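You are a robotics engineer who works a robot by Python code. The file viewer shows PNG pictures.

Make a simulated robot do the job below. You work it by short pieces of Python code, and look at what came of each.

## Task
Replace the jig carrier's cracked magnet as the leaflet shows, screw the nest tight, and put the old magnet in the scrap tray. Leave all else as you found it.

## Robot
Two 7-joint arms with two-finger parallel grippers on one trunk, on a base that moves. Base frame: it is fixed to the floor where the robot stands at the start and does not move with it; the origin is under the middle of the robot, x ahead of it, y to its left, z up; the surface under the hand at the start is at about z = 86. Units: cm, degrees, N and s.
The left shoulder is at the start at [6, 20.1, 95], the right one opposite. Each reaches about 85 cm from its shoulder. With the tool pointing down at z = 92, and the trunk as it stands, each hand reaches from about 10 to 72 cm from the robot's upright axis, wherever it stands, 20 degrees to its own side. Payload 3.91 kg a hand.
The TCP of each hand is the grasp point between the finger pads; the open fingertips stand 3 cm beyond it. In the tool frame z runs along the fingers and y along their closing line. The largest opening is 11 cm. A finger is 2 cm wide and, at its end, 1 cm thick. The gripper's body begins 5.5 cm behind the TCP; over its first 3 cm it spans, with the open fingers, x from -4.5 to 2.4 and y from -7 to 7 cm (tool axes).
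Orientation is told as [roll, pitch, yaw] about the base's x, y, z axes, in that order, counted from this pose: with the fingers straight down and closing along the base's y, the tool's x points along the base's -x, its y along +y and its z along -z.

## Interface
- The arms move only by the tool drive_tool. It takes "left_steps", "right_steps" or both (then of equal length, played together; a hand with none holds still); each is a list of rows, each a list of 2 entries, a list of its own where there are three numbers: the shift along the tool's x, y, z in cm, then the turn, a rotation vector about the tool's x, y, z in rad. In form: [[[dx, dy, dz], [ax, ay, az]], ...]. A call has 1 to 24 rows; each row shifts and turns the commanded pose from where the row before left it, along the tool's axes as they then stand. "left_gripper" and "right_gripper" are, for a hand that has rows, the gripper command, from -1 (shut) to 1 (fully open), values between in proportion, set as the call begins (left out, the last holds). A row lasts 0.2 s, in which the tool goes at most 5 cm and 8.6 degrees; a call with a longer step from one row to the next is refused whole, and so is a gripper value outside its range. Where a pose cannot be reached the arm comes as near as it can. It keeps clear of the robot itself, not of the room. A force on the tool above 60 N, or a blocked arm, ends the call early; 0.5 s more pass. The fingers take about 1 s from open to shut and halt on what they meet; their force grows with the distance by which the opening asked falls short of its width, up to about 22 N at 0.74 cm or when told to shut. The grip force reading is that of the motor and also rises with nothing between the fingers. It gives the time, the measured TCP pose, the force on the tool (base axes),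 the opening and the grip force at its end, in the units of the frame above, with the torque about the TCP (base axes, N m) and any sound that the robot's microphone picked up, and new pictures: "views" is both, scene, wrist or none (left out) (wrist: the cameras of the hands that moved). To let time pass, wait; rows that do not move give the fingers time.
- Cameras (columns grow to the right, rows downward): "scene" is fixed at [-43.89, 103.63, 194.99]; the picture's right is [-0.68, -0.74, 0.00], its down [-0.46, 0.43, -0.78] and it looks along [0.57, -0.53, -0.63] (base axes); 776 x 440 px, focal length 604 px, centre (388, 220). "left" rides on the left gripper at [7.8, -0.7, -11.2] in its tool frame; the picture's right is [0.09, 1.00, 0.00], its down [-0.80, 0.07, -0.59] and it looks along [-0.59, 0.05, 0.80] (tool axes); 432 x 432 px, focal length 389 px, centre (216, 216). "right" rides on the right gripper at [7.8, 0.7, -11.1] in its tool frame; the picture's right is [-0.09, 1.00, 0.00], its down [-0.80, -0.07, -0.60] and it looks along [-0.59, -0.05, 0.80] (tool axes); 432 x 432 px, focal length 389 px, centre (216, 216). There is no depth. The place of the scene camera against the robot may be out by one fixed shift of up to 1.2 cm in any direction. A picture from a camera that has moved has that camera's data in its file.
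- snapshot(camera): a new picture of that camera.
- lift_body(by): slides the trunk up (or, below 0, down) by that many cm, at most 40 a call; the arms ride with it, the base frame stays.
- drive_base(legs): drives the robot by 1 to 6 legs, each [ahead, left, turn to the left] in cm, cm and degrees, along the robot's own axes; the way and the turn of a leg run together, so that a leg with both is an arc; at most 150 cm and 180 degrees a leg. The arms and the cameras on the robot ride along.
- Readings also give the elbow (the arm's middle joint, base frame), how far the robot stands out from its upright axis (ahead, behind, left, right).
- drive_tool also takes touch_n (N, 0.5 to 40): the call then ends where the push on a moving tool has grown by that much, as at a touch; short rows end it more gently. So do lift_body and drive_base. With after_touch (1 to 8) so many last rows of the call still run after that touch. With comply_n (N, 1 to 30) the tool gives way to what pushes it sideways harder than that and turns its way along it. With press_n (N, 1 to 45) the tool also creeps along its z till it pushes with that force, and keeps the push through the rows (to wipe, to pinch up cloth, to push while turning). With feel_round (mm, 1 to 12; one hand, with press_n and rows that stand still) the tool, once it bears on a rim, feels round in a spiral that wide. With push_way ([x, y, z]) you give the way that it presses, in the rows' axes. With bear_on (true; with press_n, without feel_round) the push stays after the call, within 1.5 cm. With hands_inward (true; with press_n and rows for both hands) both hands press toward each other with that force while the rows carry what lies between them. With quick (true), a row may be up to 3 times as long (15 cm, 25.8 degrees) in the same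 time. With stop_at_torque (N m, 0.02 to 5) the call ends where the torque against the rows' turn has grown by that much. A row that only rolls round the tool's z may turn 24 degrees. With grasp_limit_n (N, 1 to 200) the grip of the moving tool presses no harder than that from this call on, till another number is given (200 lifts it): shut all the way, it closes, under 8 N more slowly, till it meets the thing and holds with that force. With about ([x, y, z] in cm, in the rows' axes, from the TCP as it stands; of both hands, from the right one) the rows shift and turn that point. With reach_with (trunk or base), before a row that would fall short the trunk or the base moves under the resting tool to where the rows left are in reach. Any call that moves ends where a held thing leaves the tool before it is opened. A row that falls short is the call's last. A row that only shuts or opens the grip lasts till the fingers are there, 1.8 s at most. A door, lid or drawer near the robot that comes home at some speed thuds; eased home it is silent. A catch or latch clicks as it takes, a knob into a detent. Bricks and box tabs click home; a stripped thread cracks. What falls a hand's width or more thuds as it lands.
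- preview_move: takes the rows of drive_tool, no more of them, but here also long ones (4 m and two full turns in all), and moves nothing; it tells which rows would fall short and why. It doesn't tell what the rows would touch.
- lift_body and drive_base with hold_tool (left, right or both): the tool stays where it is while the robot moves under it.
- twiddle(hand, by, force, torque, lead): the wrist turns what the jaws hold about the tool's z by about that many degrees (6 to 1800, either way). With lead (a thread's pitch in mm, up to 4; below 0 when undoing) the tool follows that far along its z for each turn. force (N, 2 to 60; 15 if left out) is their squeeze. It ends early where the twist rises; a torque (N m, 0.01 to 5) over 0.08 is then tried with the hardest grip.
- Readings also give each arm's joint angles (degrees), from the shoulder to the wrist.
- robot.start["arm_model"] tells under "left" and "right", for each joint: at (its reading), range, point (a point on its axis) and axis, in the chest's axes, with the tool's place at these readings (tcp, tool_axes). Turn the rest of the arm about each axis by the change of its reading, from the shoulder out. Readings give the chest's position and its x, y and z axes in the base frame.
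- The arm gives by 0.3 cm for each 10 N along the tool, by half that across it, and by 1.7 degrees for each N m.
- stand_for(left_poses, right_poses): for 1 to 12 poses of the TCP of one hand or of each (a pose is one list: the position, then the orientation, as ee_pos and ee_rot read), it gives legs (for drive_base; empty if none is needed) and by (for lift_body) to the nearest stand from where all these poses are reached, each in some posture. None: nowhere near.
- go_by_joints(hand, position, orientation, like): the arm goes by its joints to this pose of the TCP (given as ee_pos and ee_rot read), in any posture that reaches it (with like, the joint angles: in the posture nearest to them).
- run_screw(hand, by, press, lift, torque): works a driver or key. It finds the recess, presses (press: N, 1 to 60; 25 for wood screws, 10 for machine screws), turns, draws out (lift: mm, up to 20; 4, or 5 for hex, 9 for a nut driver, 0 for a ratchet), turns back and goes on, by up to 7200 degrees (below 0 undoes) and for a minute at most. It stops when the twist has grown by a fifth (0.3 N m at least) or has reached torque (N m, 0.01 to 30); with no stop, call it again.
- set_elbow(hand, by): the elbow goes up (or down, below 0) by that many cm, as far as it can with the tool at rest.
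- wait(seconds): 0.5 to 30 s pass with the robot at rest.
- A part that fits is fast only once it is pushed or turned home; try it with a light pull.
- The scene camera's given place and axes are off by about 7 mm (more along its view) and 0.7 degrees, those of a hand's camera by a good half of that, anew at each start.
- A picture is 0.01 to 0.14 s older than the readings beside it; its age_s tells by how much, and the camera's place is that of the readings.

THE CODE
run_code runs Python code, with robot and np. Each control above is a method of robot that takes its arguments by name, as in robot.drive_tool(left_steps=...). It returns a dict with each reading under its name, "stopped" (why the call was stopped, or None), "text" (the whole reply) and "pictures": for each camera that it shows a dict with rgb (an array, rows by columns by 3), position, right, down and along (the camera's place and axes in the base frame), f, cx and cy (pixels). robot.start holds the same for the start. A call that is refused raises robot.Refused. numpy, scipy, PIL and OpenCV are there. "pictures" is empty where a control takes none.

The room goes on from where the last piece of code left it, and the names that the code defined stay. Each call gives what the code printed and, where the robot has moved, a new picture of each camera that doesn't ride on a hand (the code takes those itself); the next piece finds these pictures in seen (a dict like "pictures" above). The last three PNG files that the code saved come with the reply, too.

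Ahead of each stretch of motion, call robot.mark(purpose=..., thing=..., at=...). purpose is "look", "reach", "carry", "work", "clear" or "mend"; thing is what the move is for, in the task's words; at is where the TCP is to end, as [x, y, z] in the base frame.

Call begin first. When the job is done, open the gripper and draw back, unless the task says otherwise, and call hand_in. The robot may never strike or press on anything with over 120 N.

Request:
begin()

```text
The code runs in /workdir/runs/start0.
t: 0.0
left_ee_pos: [40.84, 48.18, 103.6]
left_ee_rot: [0.0, 0.0, 0.0]
left_force: [-0.3, 0.4, 0.3]
left_torque: [0.0, -0.02, -0.02]
left_finger_gap: 11.02
left_grip_force: 0.1
left_joint angles: [21.6, 12.6, -4.4, 69.8, -17.0, 88.6, -26.8]
left_elbow: [12.82, 33.96, 125.16]
right_ee_pos: [30.8, 0.48, 105.5]
right_ee_rot: [-0.2, 0.0, 0.0]
right_force: [-0.2, 0.2, 0.2]
right_torque: [0.05, 0.01, 0.02]
right_finger_gap: 11.0
right_grip_force: 0.0
right_joint angles: [-56.6, 16.2, -7.7, 93.2, -10.9, 86.1, 51.1]
right_elbow: [11.02, -23.85, 128.39]
trunk travel left (down, up): [-39.4, 19.6]
robot x, y, heading: [-0.05, 0.11, 0.1]
stands out: [45.9, 28.7, 55.2, 30.7]
chest position: [0.11, 0.05, 94.92]
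chest axes: [[1.0, 0.0, -0.0013], [0.0, 1.0, -0.001], [0.0013, 0.001, 1.0]]
at 0 s; pictures: scene
```

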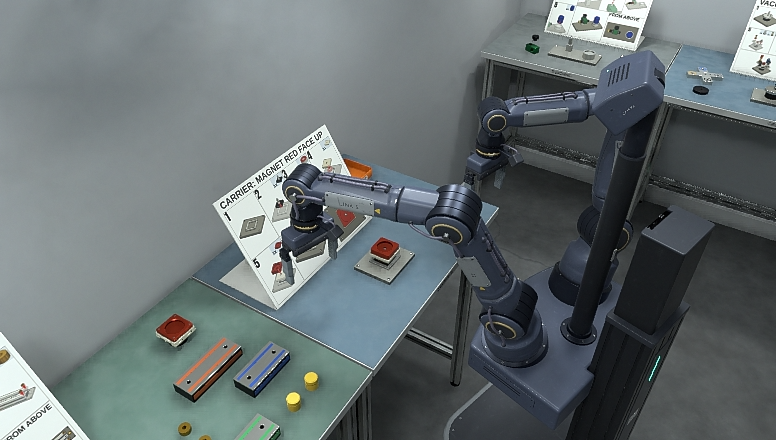

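```python
from PIL import Image
import json
print(robot.start.keys())
def save(p,name,scale=1,box=None):
    im=Image.fromarray(p['rgb'] if isinstance(p,dict) else p)
    if box: im=im.crop(box)
    if scale!=1: im=im.resize((int(im.width*scale),int(im.height*scale)),Image.LANCZOS)
    im.save(name)
S=robot.snapshot(camera='scene')['pictures']['scene']
L=robot.snapshot(camera='left')['pictures']['left']
R=robot.snapshot(camera='right')['pictures']['right']
save(S,'s.png',4,(180,100,520,340))
save(L,'l.png',2);save(R,'r.png',2)
for p in (S,L,R): print({k:v for k,v in p.items() if k!='rgb'})
print(robot.start['arm_model'])
```

```text
dict_keys(['stopped', 'text', 't', 'left_ee_pos', 'left_ee_rot', 'left_force', 'left_torque', 'left_finger_gap', 'left_grip_force', 'left_joint angles', 'left_elbow', 'right_ee_pos', 'right_ee_rot', 'right_force', 'right_torque', 'right_finger_gap', 'right_grip_force', 'right_joint angles', 'right_elbow', 'trunk travel left (down, up)', 'robot x, y, heading', 'stands out', 'chest position', 'chest axes', 'pictures', 'arm_model'])
{'position': array([-43.89, 103.63, 194.99]), 'right': array([-0.6779, -0.7352,  0.    ]), 'down': array([-0.464 ,  0.4278, -0.7757]), 'along': array([ 0.5702, -0.5258, -0.6311]), 'f': 604.4, 'cx': 388.0, 'cy': 220.0, 'age_s': 0.103}
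{'position': array([ 33.04,  47.43, 114.75]), 'right': array([-0.088 ,  0.9962, -0.0015]), 'down': array([0.801 , 0.0717, 0.5943]), 'along': array([ 0.5922,  0.0512, -0.8042]), 'f': 388.9, 'cx': 216.0, 'cy': 216.0, 'age_s': 0.018}
{'position': array([ 23.06,   1.16, 116.69]), 'right': array([ 8.92e-02,  9.96e-01, -5.00e-04]), 'down': array([ 0.8015, -0.0715,  0.5937]), 'along': array([ 0.5913, -0.0533, -0.8047]), 'f': 388.9, 'cx': 216.0, 'cy': 216.0, 'age_s': 0.052}
{'left': {'at': [21.62, 12.63, -4.44, 69.81, -16.99, 88.59, -26.77], 'range': [[-129.0, 129.0], [-84.0, 118.0], [-147.0, 147.0], [2.0, 152.0], [-164.0, 164.0], [-115.0, 115.0], [-172.0, 172.0]], 'point': [[5.9, 14.54, -15.07], [5.88, 20.05, 0.05], [7.93, 24.2, 9.07], [12.71, 33.89, 30.12], [21.62, 38.39, 29.9], [40.55, 47.96, 29.42], [40.57, 47.96, 22.42]], 'axis': [[-0.0012, 0.342, 0.9397], [-0.368, 0.8736, -0.3184], [-0.2022, -0.4094, -0.8897], [-0.4372, 0.8506, -0.2921], [-0.8923, -0.4509, 0.0224], [-0.451, 0.8925, 0.0], [-0.0021, -0.0011, 1.0]], 'slides': [False, False, False, False, False, False, False], 'tcp': [40.59, 47.98, 8.92], 'tool_axes': [[-1.0, -0.0006, -0.0021], [-0.0006, 1.0, 0.0011], [0.0021, 0.0011, -1.0]]}, 'right': {'at': [-56.6, 16.19, -7.73, 93.2, -10.92, 86.12, 51.11], 'range': [[-129.0, 129.0], [-84.0, 118.0], [-147.0, 147.0], [2.0, 152.0], [-164.0, 164.0], [-115.0, 115.0], [-172.0, 172.0]], 'point': [[5.9, -14.7, -15.1], [5.88, -20.23, 0.01], [7.42, -21.36, 9.97], [11.02, -24.0, 33.2], [17.28, -16.25, 32.55], [30.57, 0.22, 31.15], [30.59, 0.23, 24.15]], 'axis': [[0.0012, 0.3438, -0.9391], [-0.8351, 0.5169, 0.1882], [0.1522, -0.1116, 0.982], [-0.7564, 0.6264, 0.1884], [0.6266, 0.7765, -0.0658], [-0.7783, 0.628, -0.0006], [0.0017, 0.001, -1.0]], 'slides': [False, False, False, False, False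, False, False], 'tcp': [30.61, 0.24, 10.65], 'tool_axes': [[-1.0, 0.0002, -0.0017], [0.0002, 1.0, 0.001], [0.0017, 0.001, -1.0]]}}
at 0 s; pictures: s.png, l.png, r.png
```

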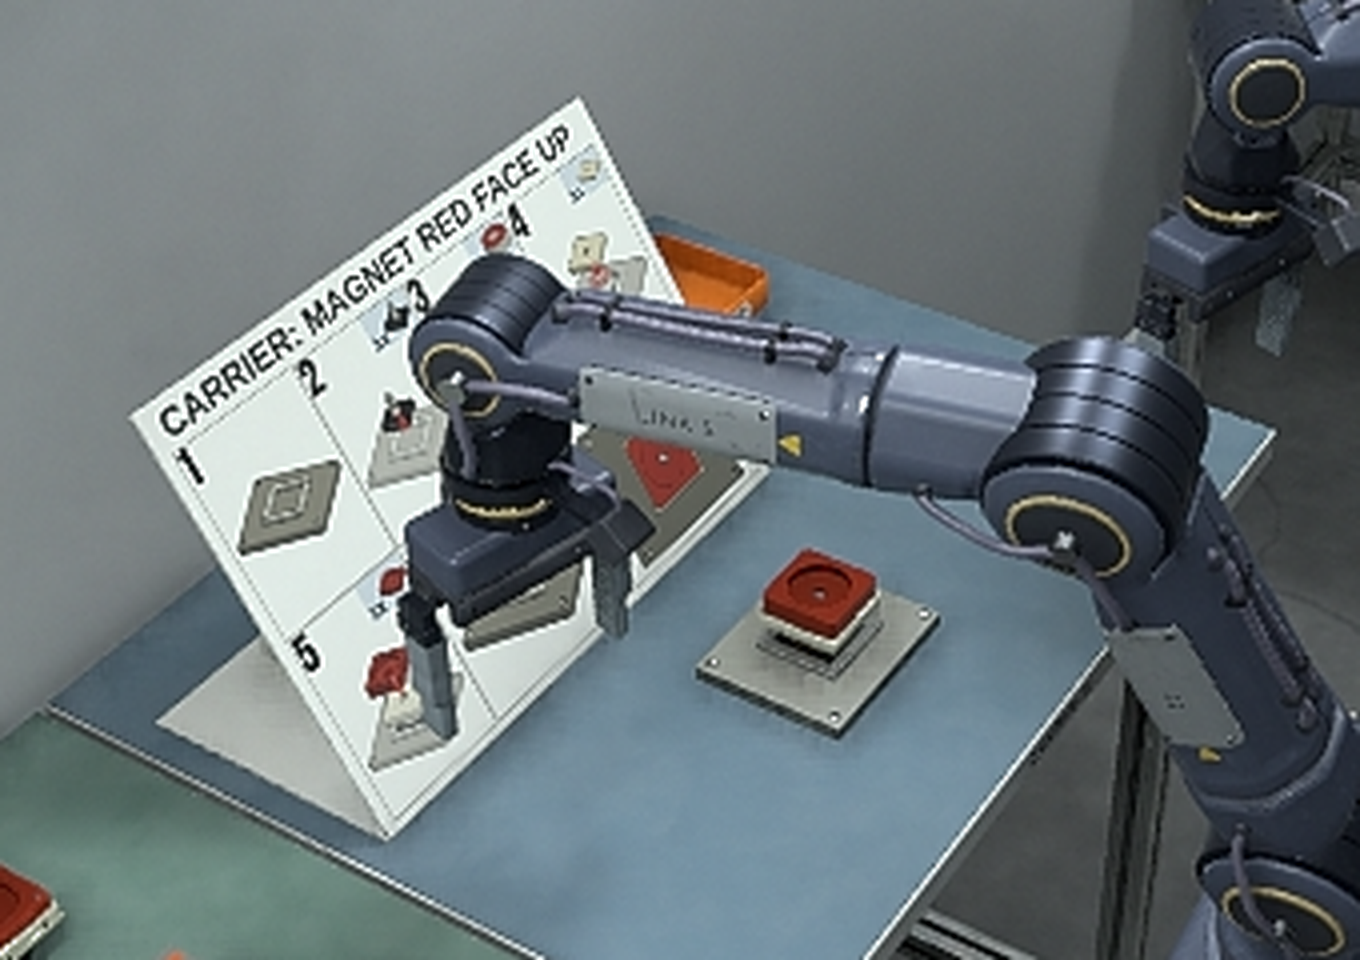

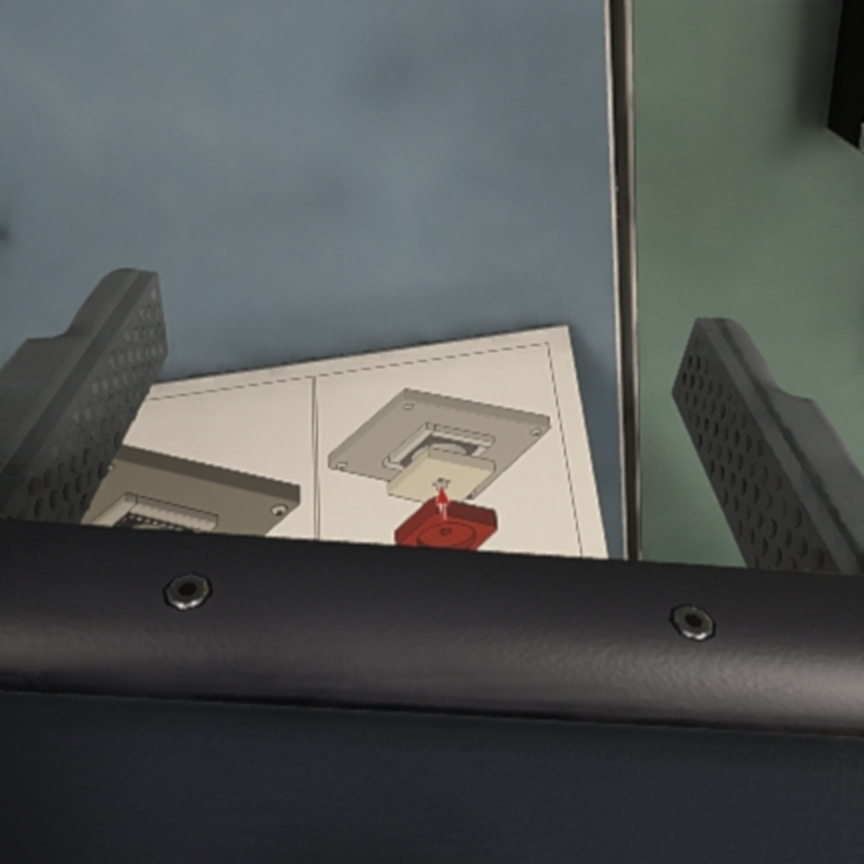

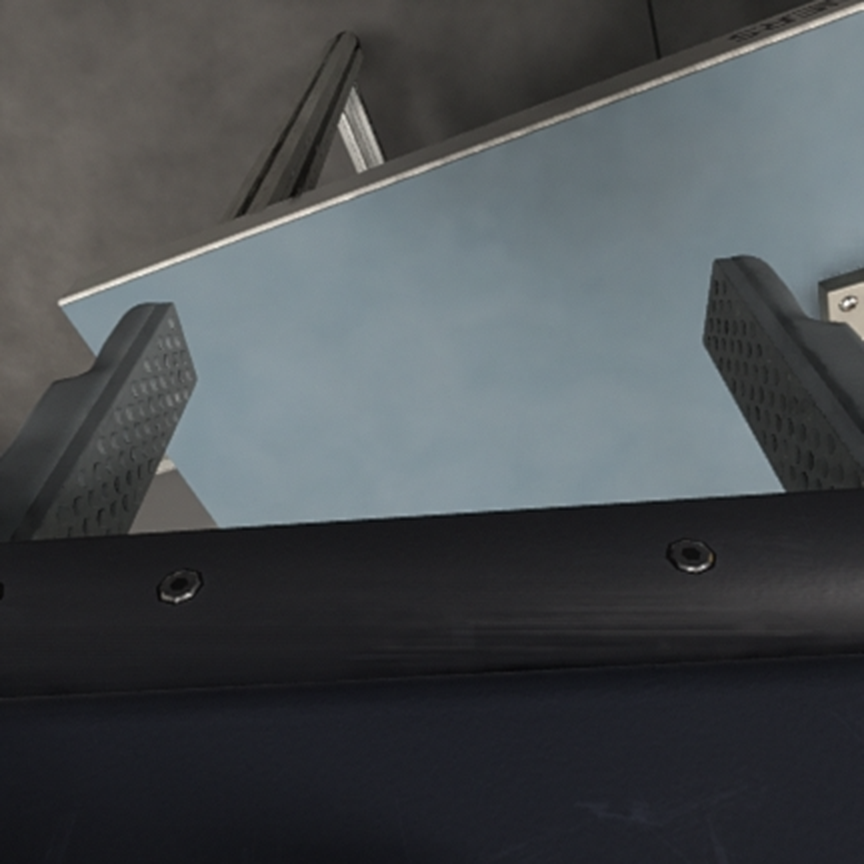

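```python
from scipy.spatial.transform import Rotation as Rot
import cv2
def ray(p,u,v):
    d=np.array(p['along'])+np.array(p['right'])*(u-p['cx'])/p['f']+np.array(p['down'])*(v-p['cy'])/p['f']
    return np.array(p['position']),d/np.linalg.norm(d)
def hit(p,u,v,z):
    o,d=ray(p,u,v); return o+d*(z-o[2])/d[2]
def proj(p,X):
    q=np.array(X,float)-p['position']
    w=q@p['along']
    return np.stack([p['cx']+p['f']*(q@p['right'])/w,p['cy']+p['f']*(q@p['down'])/w],-1)
def tri(obs):
    A=np.zeros((3,3));b=np.zeros(3)
    for p,u,v in obs:
        o,d=ray(p,u,v);M=np.eye(3)-np.outer(d,d);A+=M;b+=M@o
    X=np.linalg.solve(A,b)
    return X,[np.round(proj(p,X)-[u,v],1) for p,u,v in obs]
np.set_printoptions(precision=2,suppress=True)
def z4(x,y): return (180+x/4,100+y/4)
for n,(x,y),z in [('plate L',(697,668),87),('plate near',(838,728),87),('plate R',(941,613),87),('nest',(820,585),92),('leaf BL',(388,838),86),('leaf BR',(770,470),86),('tray',(765,275),89),('bench corner R',(1277,432),86),('bench corner L',(50,705),86),('bench far',(655,215),86)]:
    print(n,hit(S,*z4(x,y),z))
print(hit(S,375,371,86), hit(S,176,326,91))
print('R',hit(R,30,151,86),hit(R,410,142,87),hit(R,424,151,87),hit(R,85,232,86))
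print('L',hit(L,284,163,86))
save(S,'s.png',2)
save(S,'s2.png',5,(130,290,360,440))
save(S,'s3.png',5,(500,0,776,130))
```

```text
plate L [45.44 33.12 87.  ]
plate near [35.27 30.12 87.  ]
plate R [38.51 17.82 87.  ]
nest [41.85 25.62 92.  ]
leaf BL [47.57 55.79 86.  ]
leaf BR [58.44 15.33 86.  ]
tray [73.91  2.07 89.  ]
bench corner R [ 36.59 -14.9   86.  ]
bench corner L [71.76 65.17 86.  ]
bench far [89.97  0.07 86.  ]
[18.06 50.37 86.  ] [54.6  77.48 91.  ]
R [ 37.14 -16.42  86.  ] [38.69 15.95 87.  ] [39.64 17.29 87.  ] [ 46.44 -14.25  86.  ]
L [48.22 54.43 86.  ]
at 0 s; pictures: s.png, s2.png, s3.png
```

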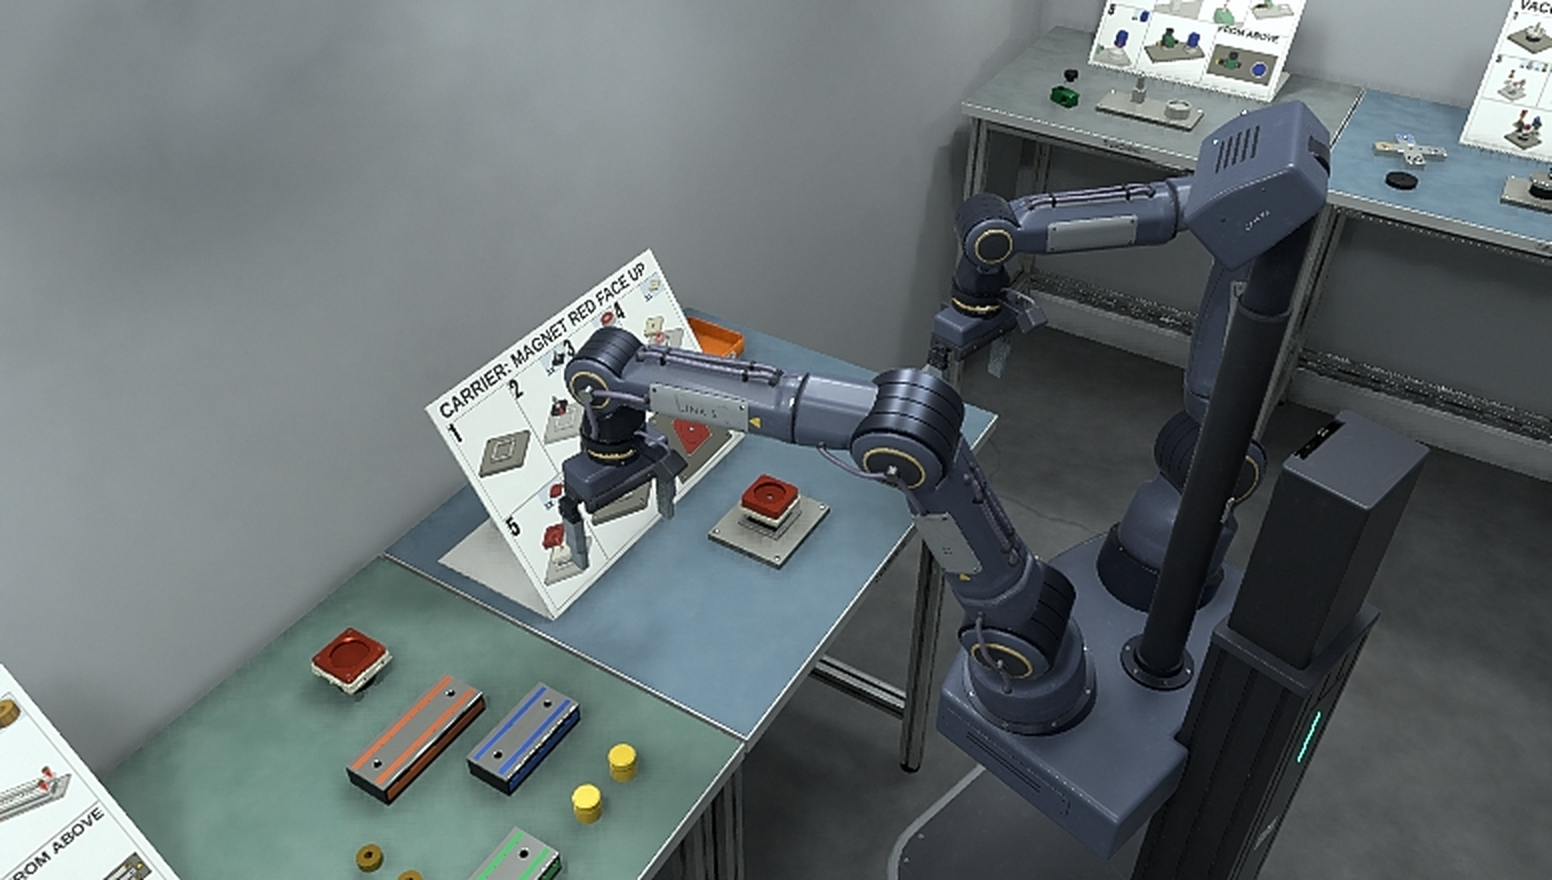

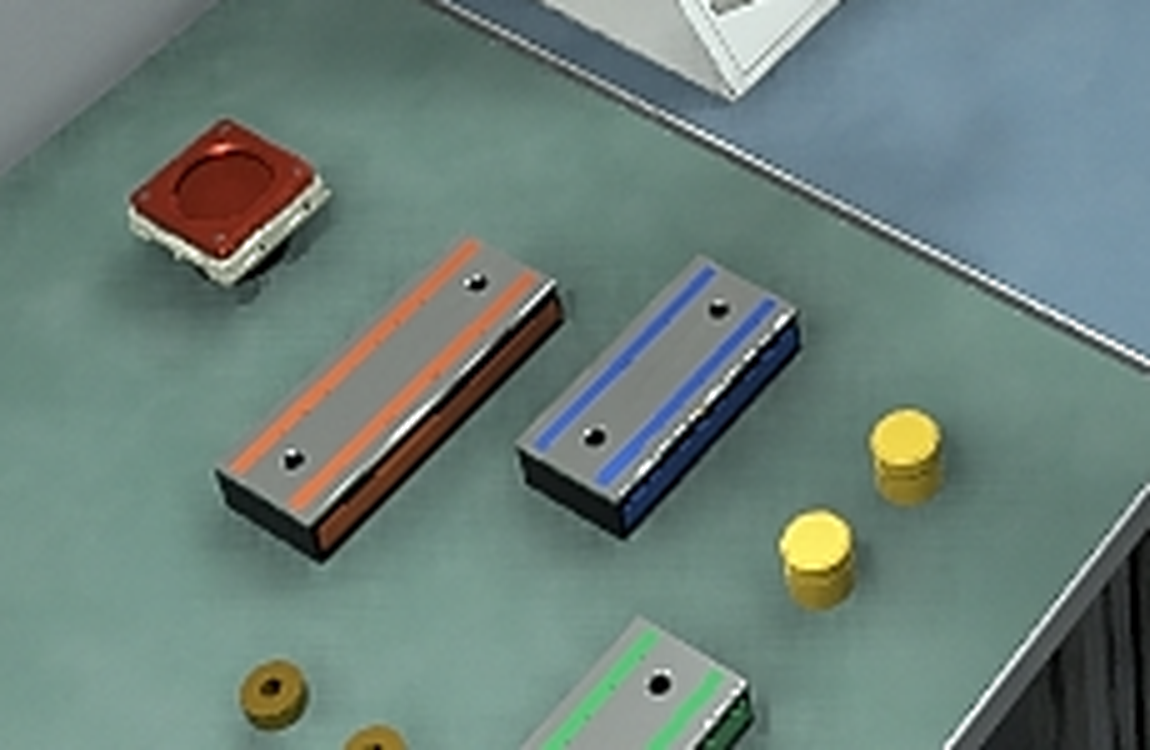

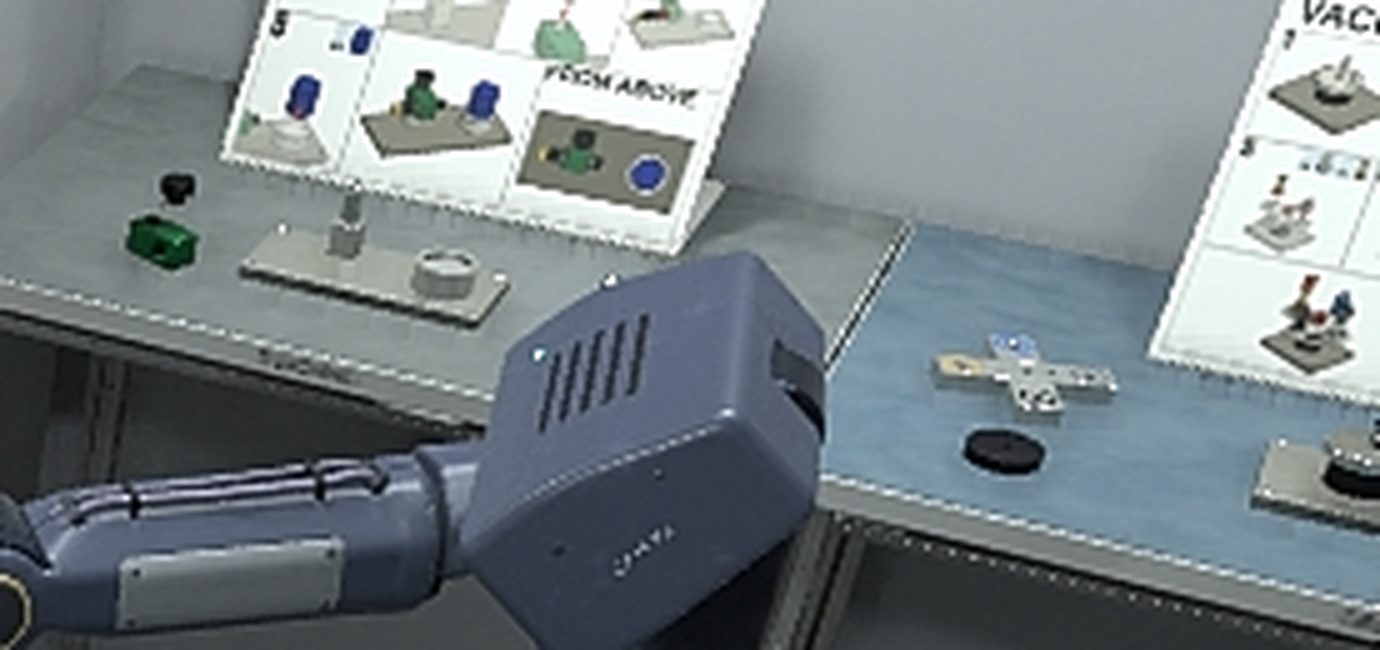

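```python
R0=np.diag([-1.,1,-1])
def Rm(rpy): return Rot.from_euler('xyz',rpy,degrees=True).as_matrix()@R0
def rpy_of(M): return Rot.from_matrix(M@R0.T).as_euler('xyz',degrees=True)
def state(): return robot.snapshot(camera='scene')
ST={'r':robot.start}
def upd(r):
    if 'left_ee_pos' in r or 'right_ee_pos' in r:
        ST['r']={**ST['r'],**r}
    return r
def pose(h): return np.array(ST['r'][h+'_ee_pos'],float),Rm(ST['r'][h+'_ee_rot'])
def rows_from(p0,M0,poses):
    rows=[]
    for p,M in poses:
        rows.append([(M0.T@(p-p0)).tolist(),Rot.from_matrix(M0.T@M).as_rotvec().tolist()]);p0,M0=p,M
    return rows
def plan(h,wps,v=3.5,w=7.0,smooth=2.0,n=None,start=None):
    # wps: list of (pos, rpy or matrix or None); rounded corners, eased ends
    p0,M0=start if start is not None else pose(h)
    P=[p0];Ms=[M0]
    for p,o in wps:
        P.append(np.array(p,float));Ms.append(Ms[-1] if o is None else (o if np.shape(o)==(3,3) else Rm(o)))
    seg=[max(np.linalg.norm(P[i+1]-P[i])/v,np.degrees(np.linalg.norm(Rot.from_matrix(Ms[i].T@Ms[i+1]).as_rotvec()))/w,1e-3) for i in range(len(wps))]
    T=np.r_[0,np.cumsum(seg)]
    def at(t):
        t=min(max(t,0),T[-1]);i=min(np.searchsorted(T,t,side='right')-1,len(seg)-1);a=(t-T[i])/seg[i]
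        return P[i]+(P[i+1]-P[i])*a,Ms[i]@Rot.from_rotvec(Rot.from_matrix(Ms[i].T@Ms[i+1]).as_rotvec()*a).as_matrix()
    N=n or max(2,int(np.ceil(T[-1]))+1)
    wts=np.ones(N)
    if N>=4: wts[0]=wts[-1]=0.5
    ts=np.cumsum(wts)/wts.sum()*T[-1]
    out=[]
    for t in ts:
        hw=min(smooth/v,t,T[-1]-t)
        p=np.mean([at(t+x)[0] for x in np.linspace(-hw,hw,7)],0)
        out.append((p,at(t)[1]))
    return rows_from(p0,M0,out)
def brief(r,hs=('left','right')):
    print('t',r.get('t'),'stopped:',r.get('stopped'))
    for h in hs:
        if h+'_ee_pos' in r: print(' ',h,r[h+'_ee_pos'],r[h+'_ee_rot'],'F',r[h+'_force'],'T',r[h+'_torque'],'gap',r[h+'_finger_gap'],'gf',r[h+'_grip_force'],'q',r[h+'_joint angles'])
    for l in r['text'].split('\n'):
        if not l.startswith(('left_','right_','t:','trunk','robot x','stands','chest')): print('  >',l)
def go(h,wps,grip=None,v=3.5,w=7.0,smooth=2.0,n=None,**kw):
    rows=plan(h,wps,v,w,smooth,n)
    for i in range(0,len(rows),24):
        a={h+'_steps':rows[i:i+24],**kw}
        if grip is not None and i==0: a[h+'_gripper']=grip
        r=upd(robot.drive_tool(**a))
        if r['stopped']: break
    brief(r,(h,));return r
def gv(gap): return gap/11*2-1
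def snap(c): return robot.snapshot(camera=c)['pictures'][c]
def snapavg(c,n=6):
    ps=[snap(c) for _ in range(n)];p=dict(ps[-1]);p['rgb']=np.clip(np.mean([q['rgb'].astype(float) for q in ps],0)+.5,0,255).astype(np.uint8);return p
print(robot.preview_move(left_steps=plan('left',[([39,25,108],[0,0,16])]))['text'])
robot.mark(purpose='reach',thing='nest',at=[39,25,108])
r=go('left',[([39,25,108],[0,0,16])])
S1=snapavg('scene');L1=snapavg('left')
save(S1,'s.png',5,(200,110,440,320));save(L1,'l.png',2)
```

```text
every row is in reach
t 2.9 stopped: None
  left [38.82, 25.02, 108.12] [0.3, 0.0, 15.9] F [-1.3, -0.3, -0.2] T [-0.01, 0.03, 0.01] gap 11.02 gf 0.1 q [-3.0, 4.0, 10.1, 86.9, -20.5, 93.7, 28.4]
  > left joints allow a turn about the tool's z of: [200.0, -140.0]
at 3 s; pictures: scene, s.png, l.png
```

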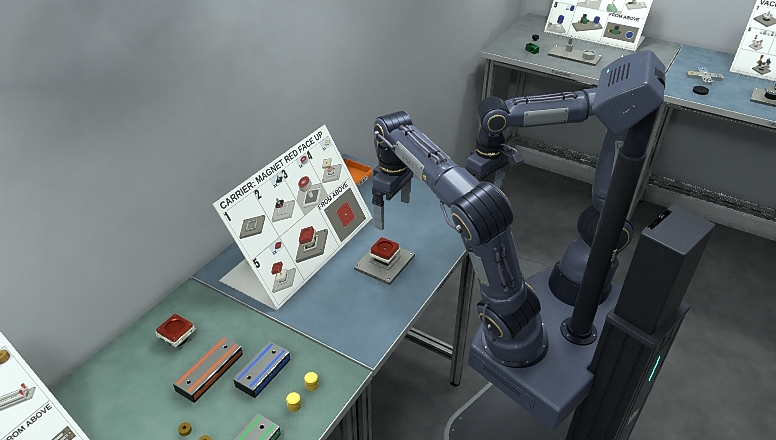

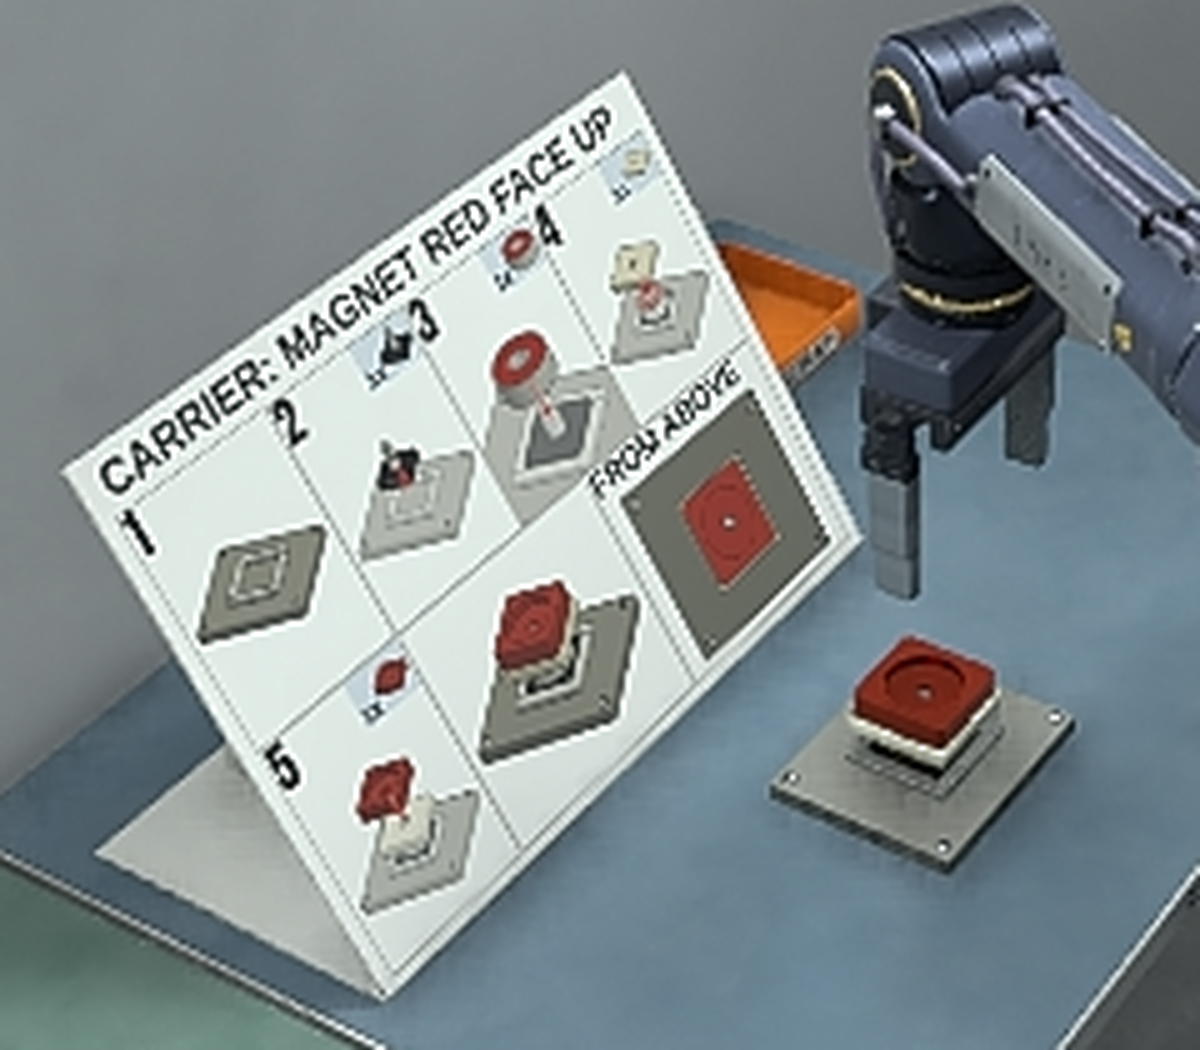

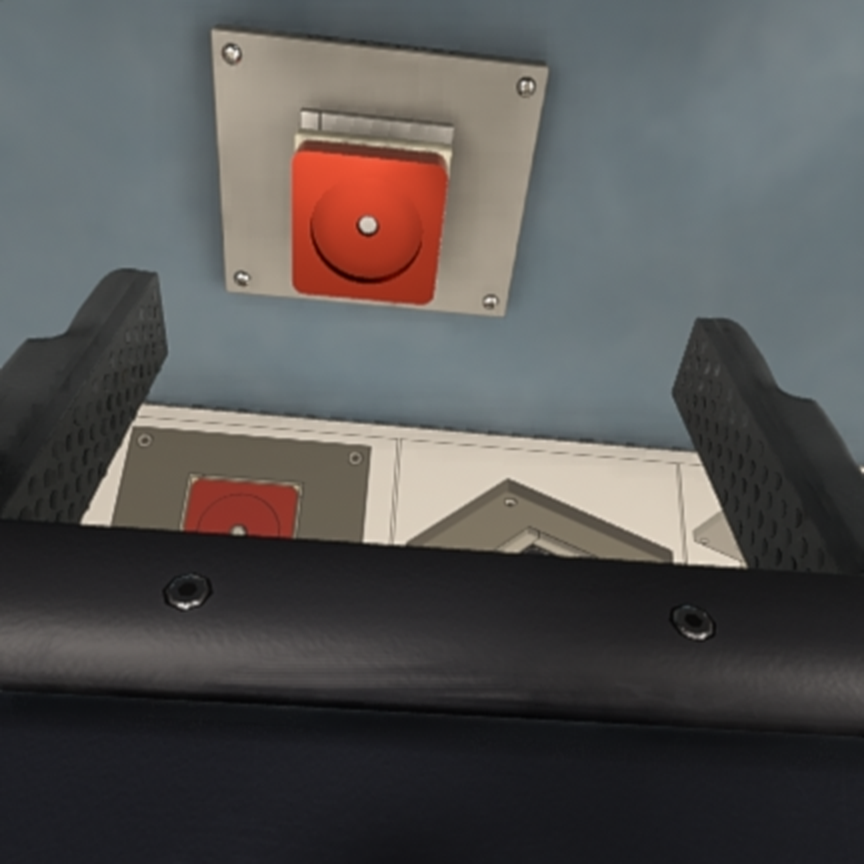

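```python
S1=snapavg('scene',16)
def z5(x,y): return (200+x/5-.5,110+y/5-.5)
src=np.float32([z5(61,468),z5(623,70),z5(864,538),z5(385,999)])
dst=np.float32([[0,0],[1400,0],[1400,1000],[0,1000]])
H=cv2.getPerspectiveTransform(src,dst)
save(cv2.warpPerspective(S1['rgb'],H,(1400,1000),flags=cv2.INTER_CUBIC),'leaf.png')
a=Image.fromarray(S['rgb']).crop((330,140,510,260)).resize((1080,720),Image.LANCZOS)
b=Image.fromarray(S1['rgb']).crop((330,140,510,260)).resize((1080,720),Image.LANCZOS)
c=Image.new('RGB',(1080,1440));c.paste(a,(0,0));c.paste(b,(0,720));c.save('s.png')
save(S1,'s2.png',14,(348,228,420,290))
```

```text
at 3 s; pictures: leaf.png, s.png, s2.png
```

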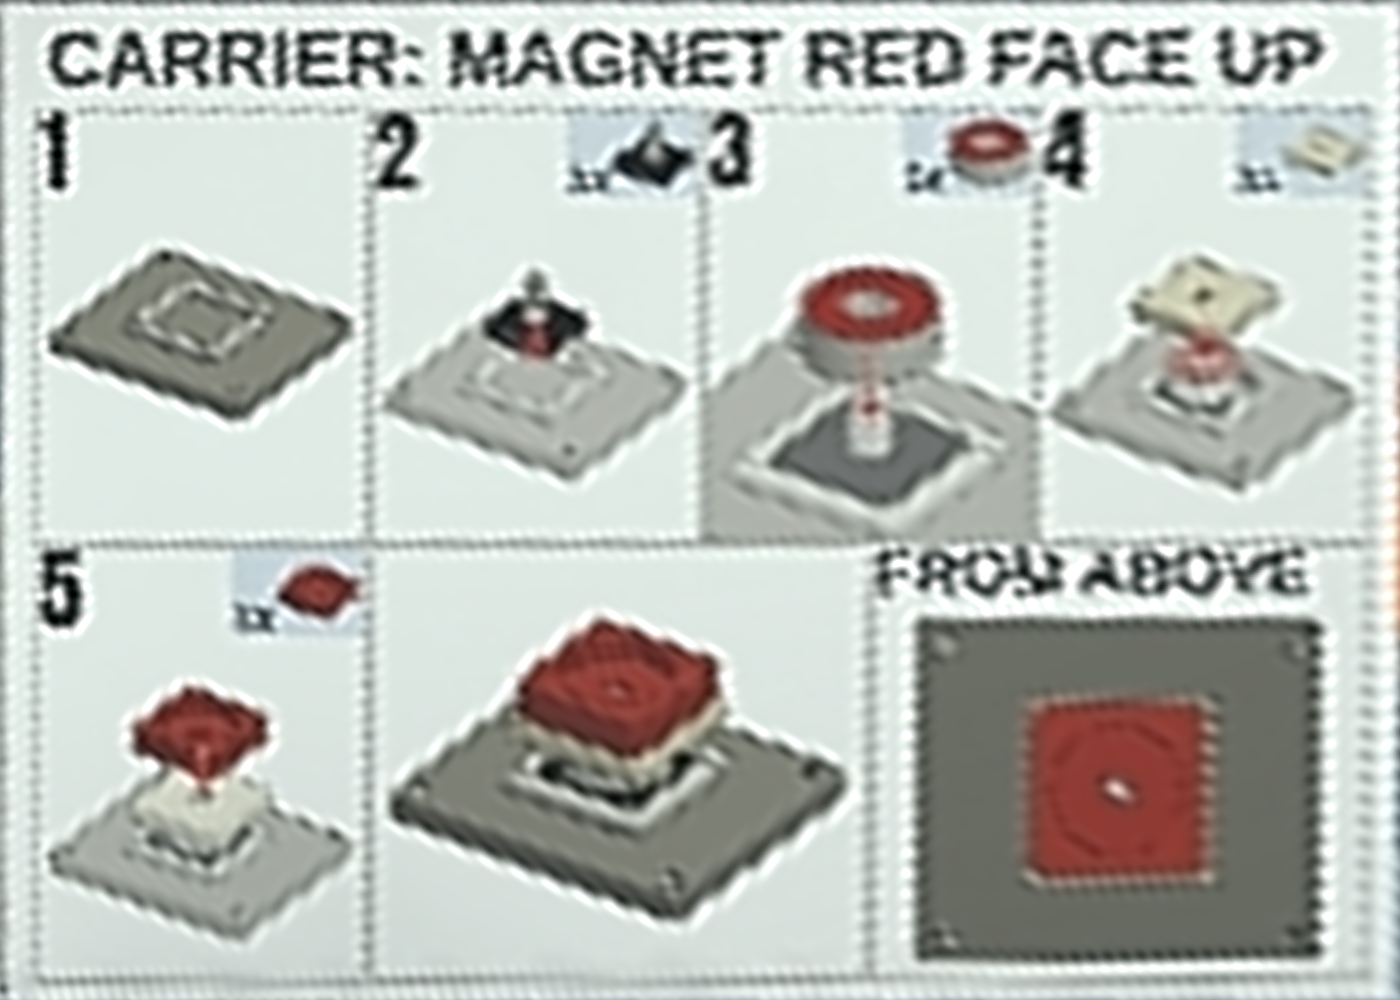

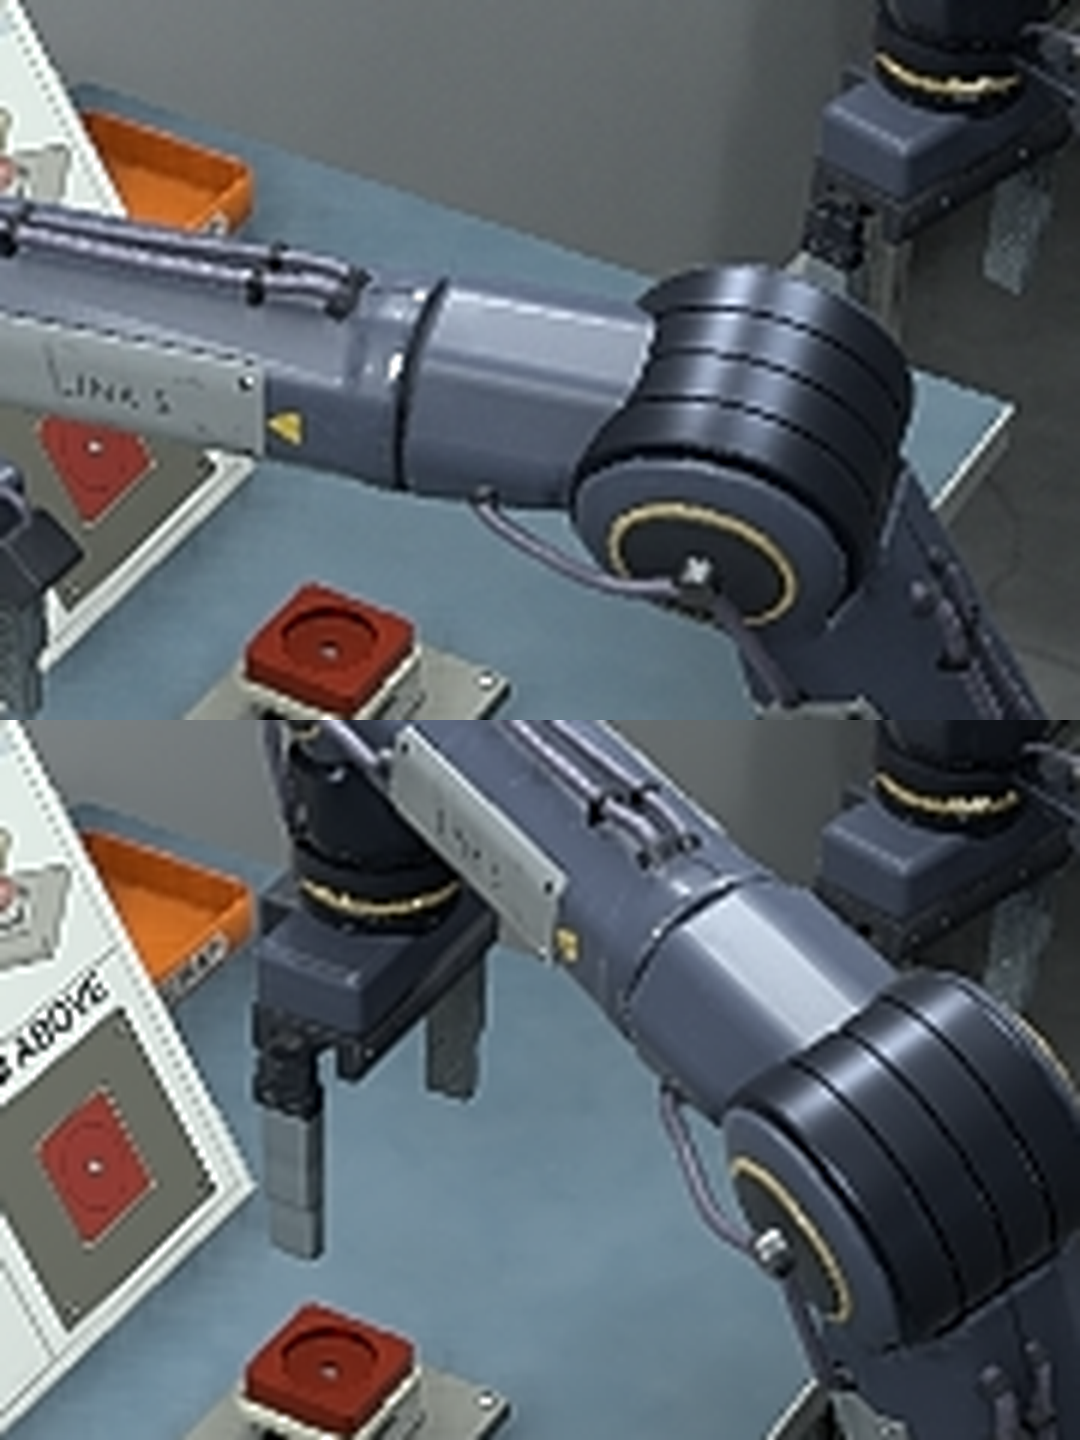

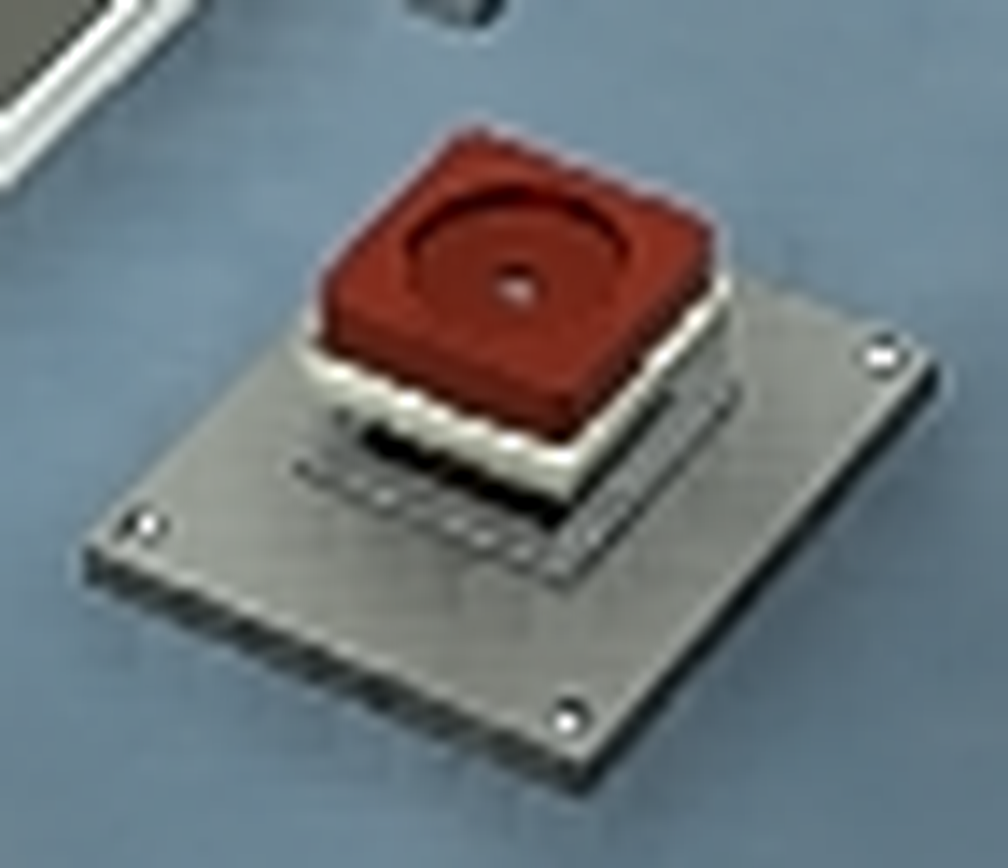

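```python
from PIL import ImageDraw
def zoom(p,name,box,s,pts=None,grid=10,gamma=1.0):
    a=p['rgb']
    if gamma!=1: a=(255*(a/255.)**gamma).astype(np.uint8)
    im=Image.fromarray(a).crop(box);im=im.resize((im.width*s,im.height*s),Image.BICUBIC)
    d=ImageDraw.Draw(im)
    for x in range(-(-box[0]//grid)*grid,box[2],grid):
        d.line([((x-box[0])*s,0),((x-box[0])*s,8)],fill=(255,255,0));d.text(((x-box[0])*s+2,8),str(x),fill=(255,255,0))
    for y in range(-(-box[1]//grid)*grid,box[3],grid):
        d.line([(0,(y-box[1])*s),(8,(y-box[1])*s)],fill=(255,255,0));d.text((10,(y-box[1])*s-4),str(y),fill=(255,255,0))
    if pts is not None:
        for u,v in np.reshape(pts,(-1,2)):
            x,y=(u-box[0])*s,(v-box[1])*s;d.ellipse([x-1.2,y-1.2,x+1.2,y+1.2],fill=(0,255,0))
    im.save(name)
zoom(L1,'l.png',(95,5,285,170),7)
def z14(x,y): return (348+x/14,228+y/14)
for n,l,s in [('stud',(184,112.5),z14(517,288)),('scr nearR',(116,26.5),z14(882,354)),('scr nearL',(263,43.5),z14(568,717)),('scr farL',(245,150.5),z14(146,521))]:
    print(n,tri([(L1,*l),(S1,*s)]))
print(tri([(L1,116,26.5),(R,424.5,151.5)]))
print(tri([(L1,106,15),(R,413,146)]))
for z in (86.5,87):
    print([hit(L1,*q,z) for q in [(106,15),(274,33.5),(252.5,158),(113.5,145.5)]])
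```

```text
stud (array([43.65, 24.03, 89.07]), [array([-0. , -0.3]), array([-0.1, -0. ])])
scr nearR (array([40.52, 17.11, 85.17]), [array([1. , 2.4]), array([0.7, 0.1])])
scr nearL (array([37.34, 28.49, 85.36]), [array([0. , 0.4]), array([0.1, 0.1])])
scr farL (array([46.56, 30.88, 85.48]), [array([-0. , -0.7]), array([-0.2, -0.1])])
(array([39.8 , 17.32, 87.  ]), [array([ 0.9, -1.1]), array([-0.6,  1.2])])
(array([39.37, 16.41, 86.68]), [array([ 0.9, -1.2]), array([-0.6,  1.2])])
[array([39.52, 16.33, 86.5 ]), array([36.16, 28.75, 86.5 ]), array([46.64, 31.62, 86.5 ]), array([50.01, 19.13, 86.5 ])]
[array([39.4 , 16.42, 87.  ]), array([36.09, 28.64, 87.  ]), array([46.41, 31.47, 87.  ]), array([49.73, 19.18, 87.  ])]
at 3 s; pictures: l.png
```

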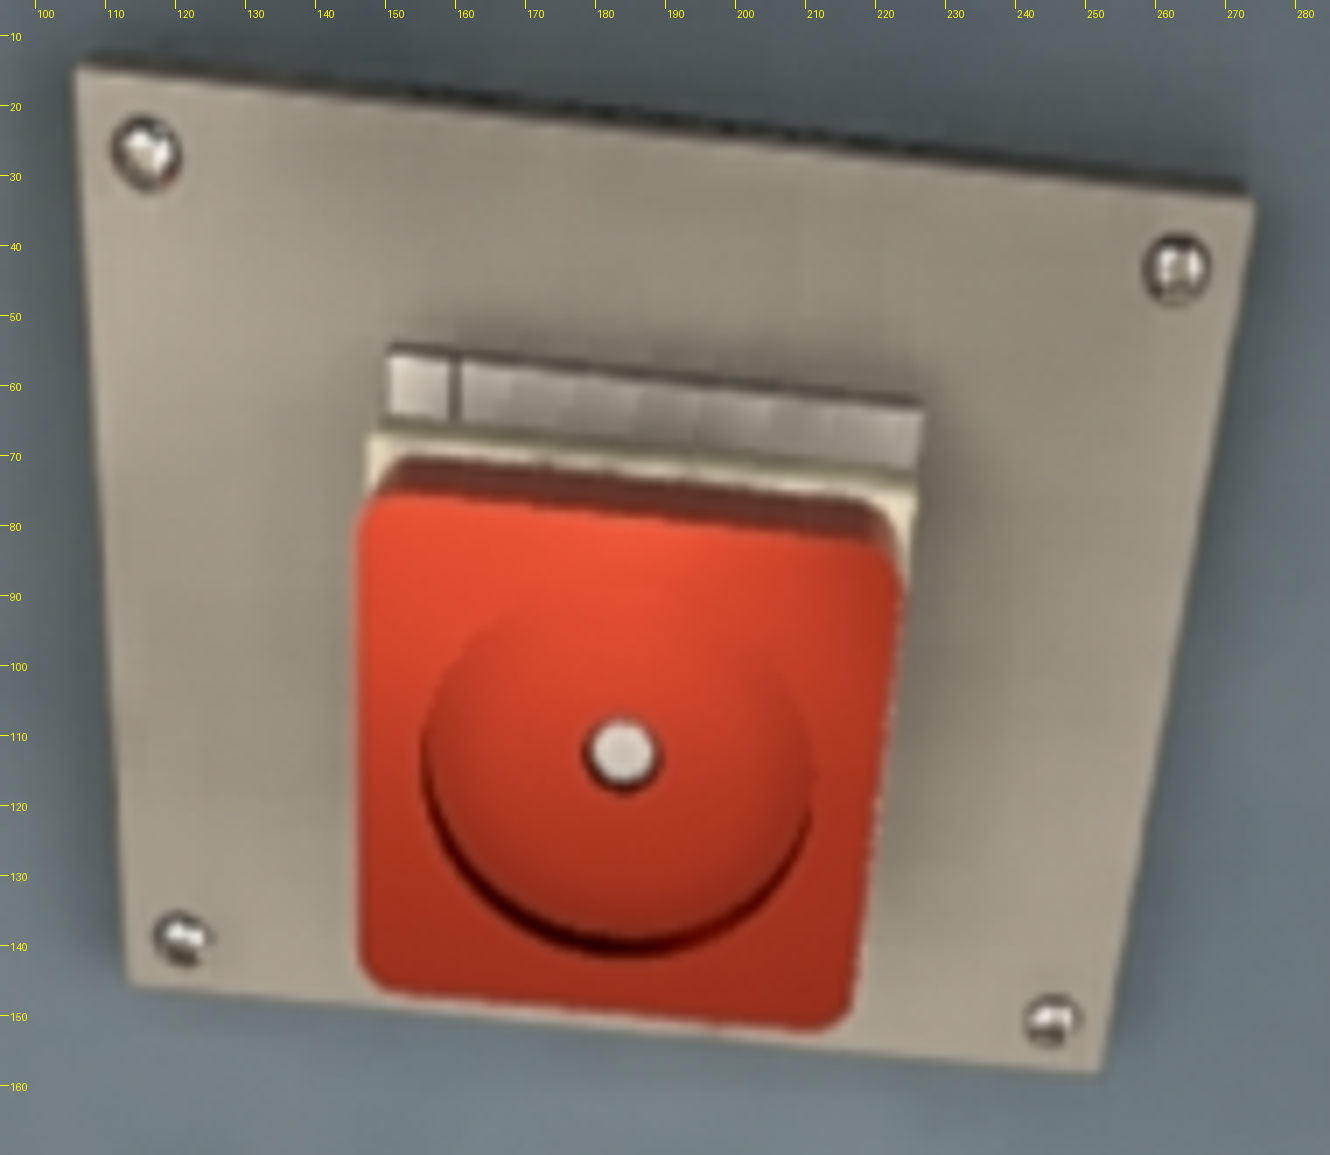

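```python
p,M=pose('left')
for q in [(1,-5.5,3),(-1,-5.5,3),(1,5.5,3),(-1,5.5,3),(0,0,3),(0,0,0)]:
    print(q,proj(L1,p+M@np.array(q))*2)
print(M.T@(L1['position']-p),M.T@L1['right'],M.T@L1['down'],M.T@L1['along'])
L1['pose']=pose('left')
def look(h,n=6):
    q=snapavg(h,n);q['pose']=pose(h);q['gap']=ST['r'][h+'_finger_gap'];return q
robot.mark(purpose='reach',thing='nest',at=[43,23.95,97])
r=go('left',[([43,23.95,97],[0,0,15.2])],grip=gv(8.6))
L2=look('left');S2=snapavg('scene')
zoom(L2,'l.png',(60,90,380,290),4)
zoom(S2,'s.png',(340,180,440,290),8)
```

```text
(1, -5.5, 3) [160.06 259.47]
(-1, -5.5, 3) [171.56 349.11]
(1, 5.5, 3) [717.79 304.96]
(-1, 5.5, 3) [689.42 388.39]
(0, 0, 3) [439.28 327.47]
(0, 0, 0) [440.31 411.86]
[  7.68  -0.8  -11.02] [0.09 1.   0.  ] [-0.8   0.07 -0.59] [-0.59  0.05  0.8 ]
t 4.2 stopped: None
  left [43.14, 23.88, 97.12] [-0.2, 0.2, 15.4] F [0.2, 0.5, 0.4] T [0.0, -0.01, -0.05] gap 8.58 gf 0.0 q [-0.4, 13.5, 7.5, 95.9, -22.3, 74.7, 29.8]
  > left joints allow a turn about the tool's z of: [210.0, -150.0]
at 4 s; pictures: scene, l.png, s.png
```

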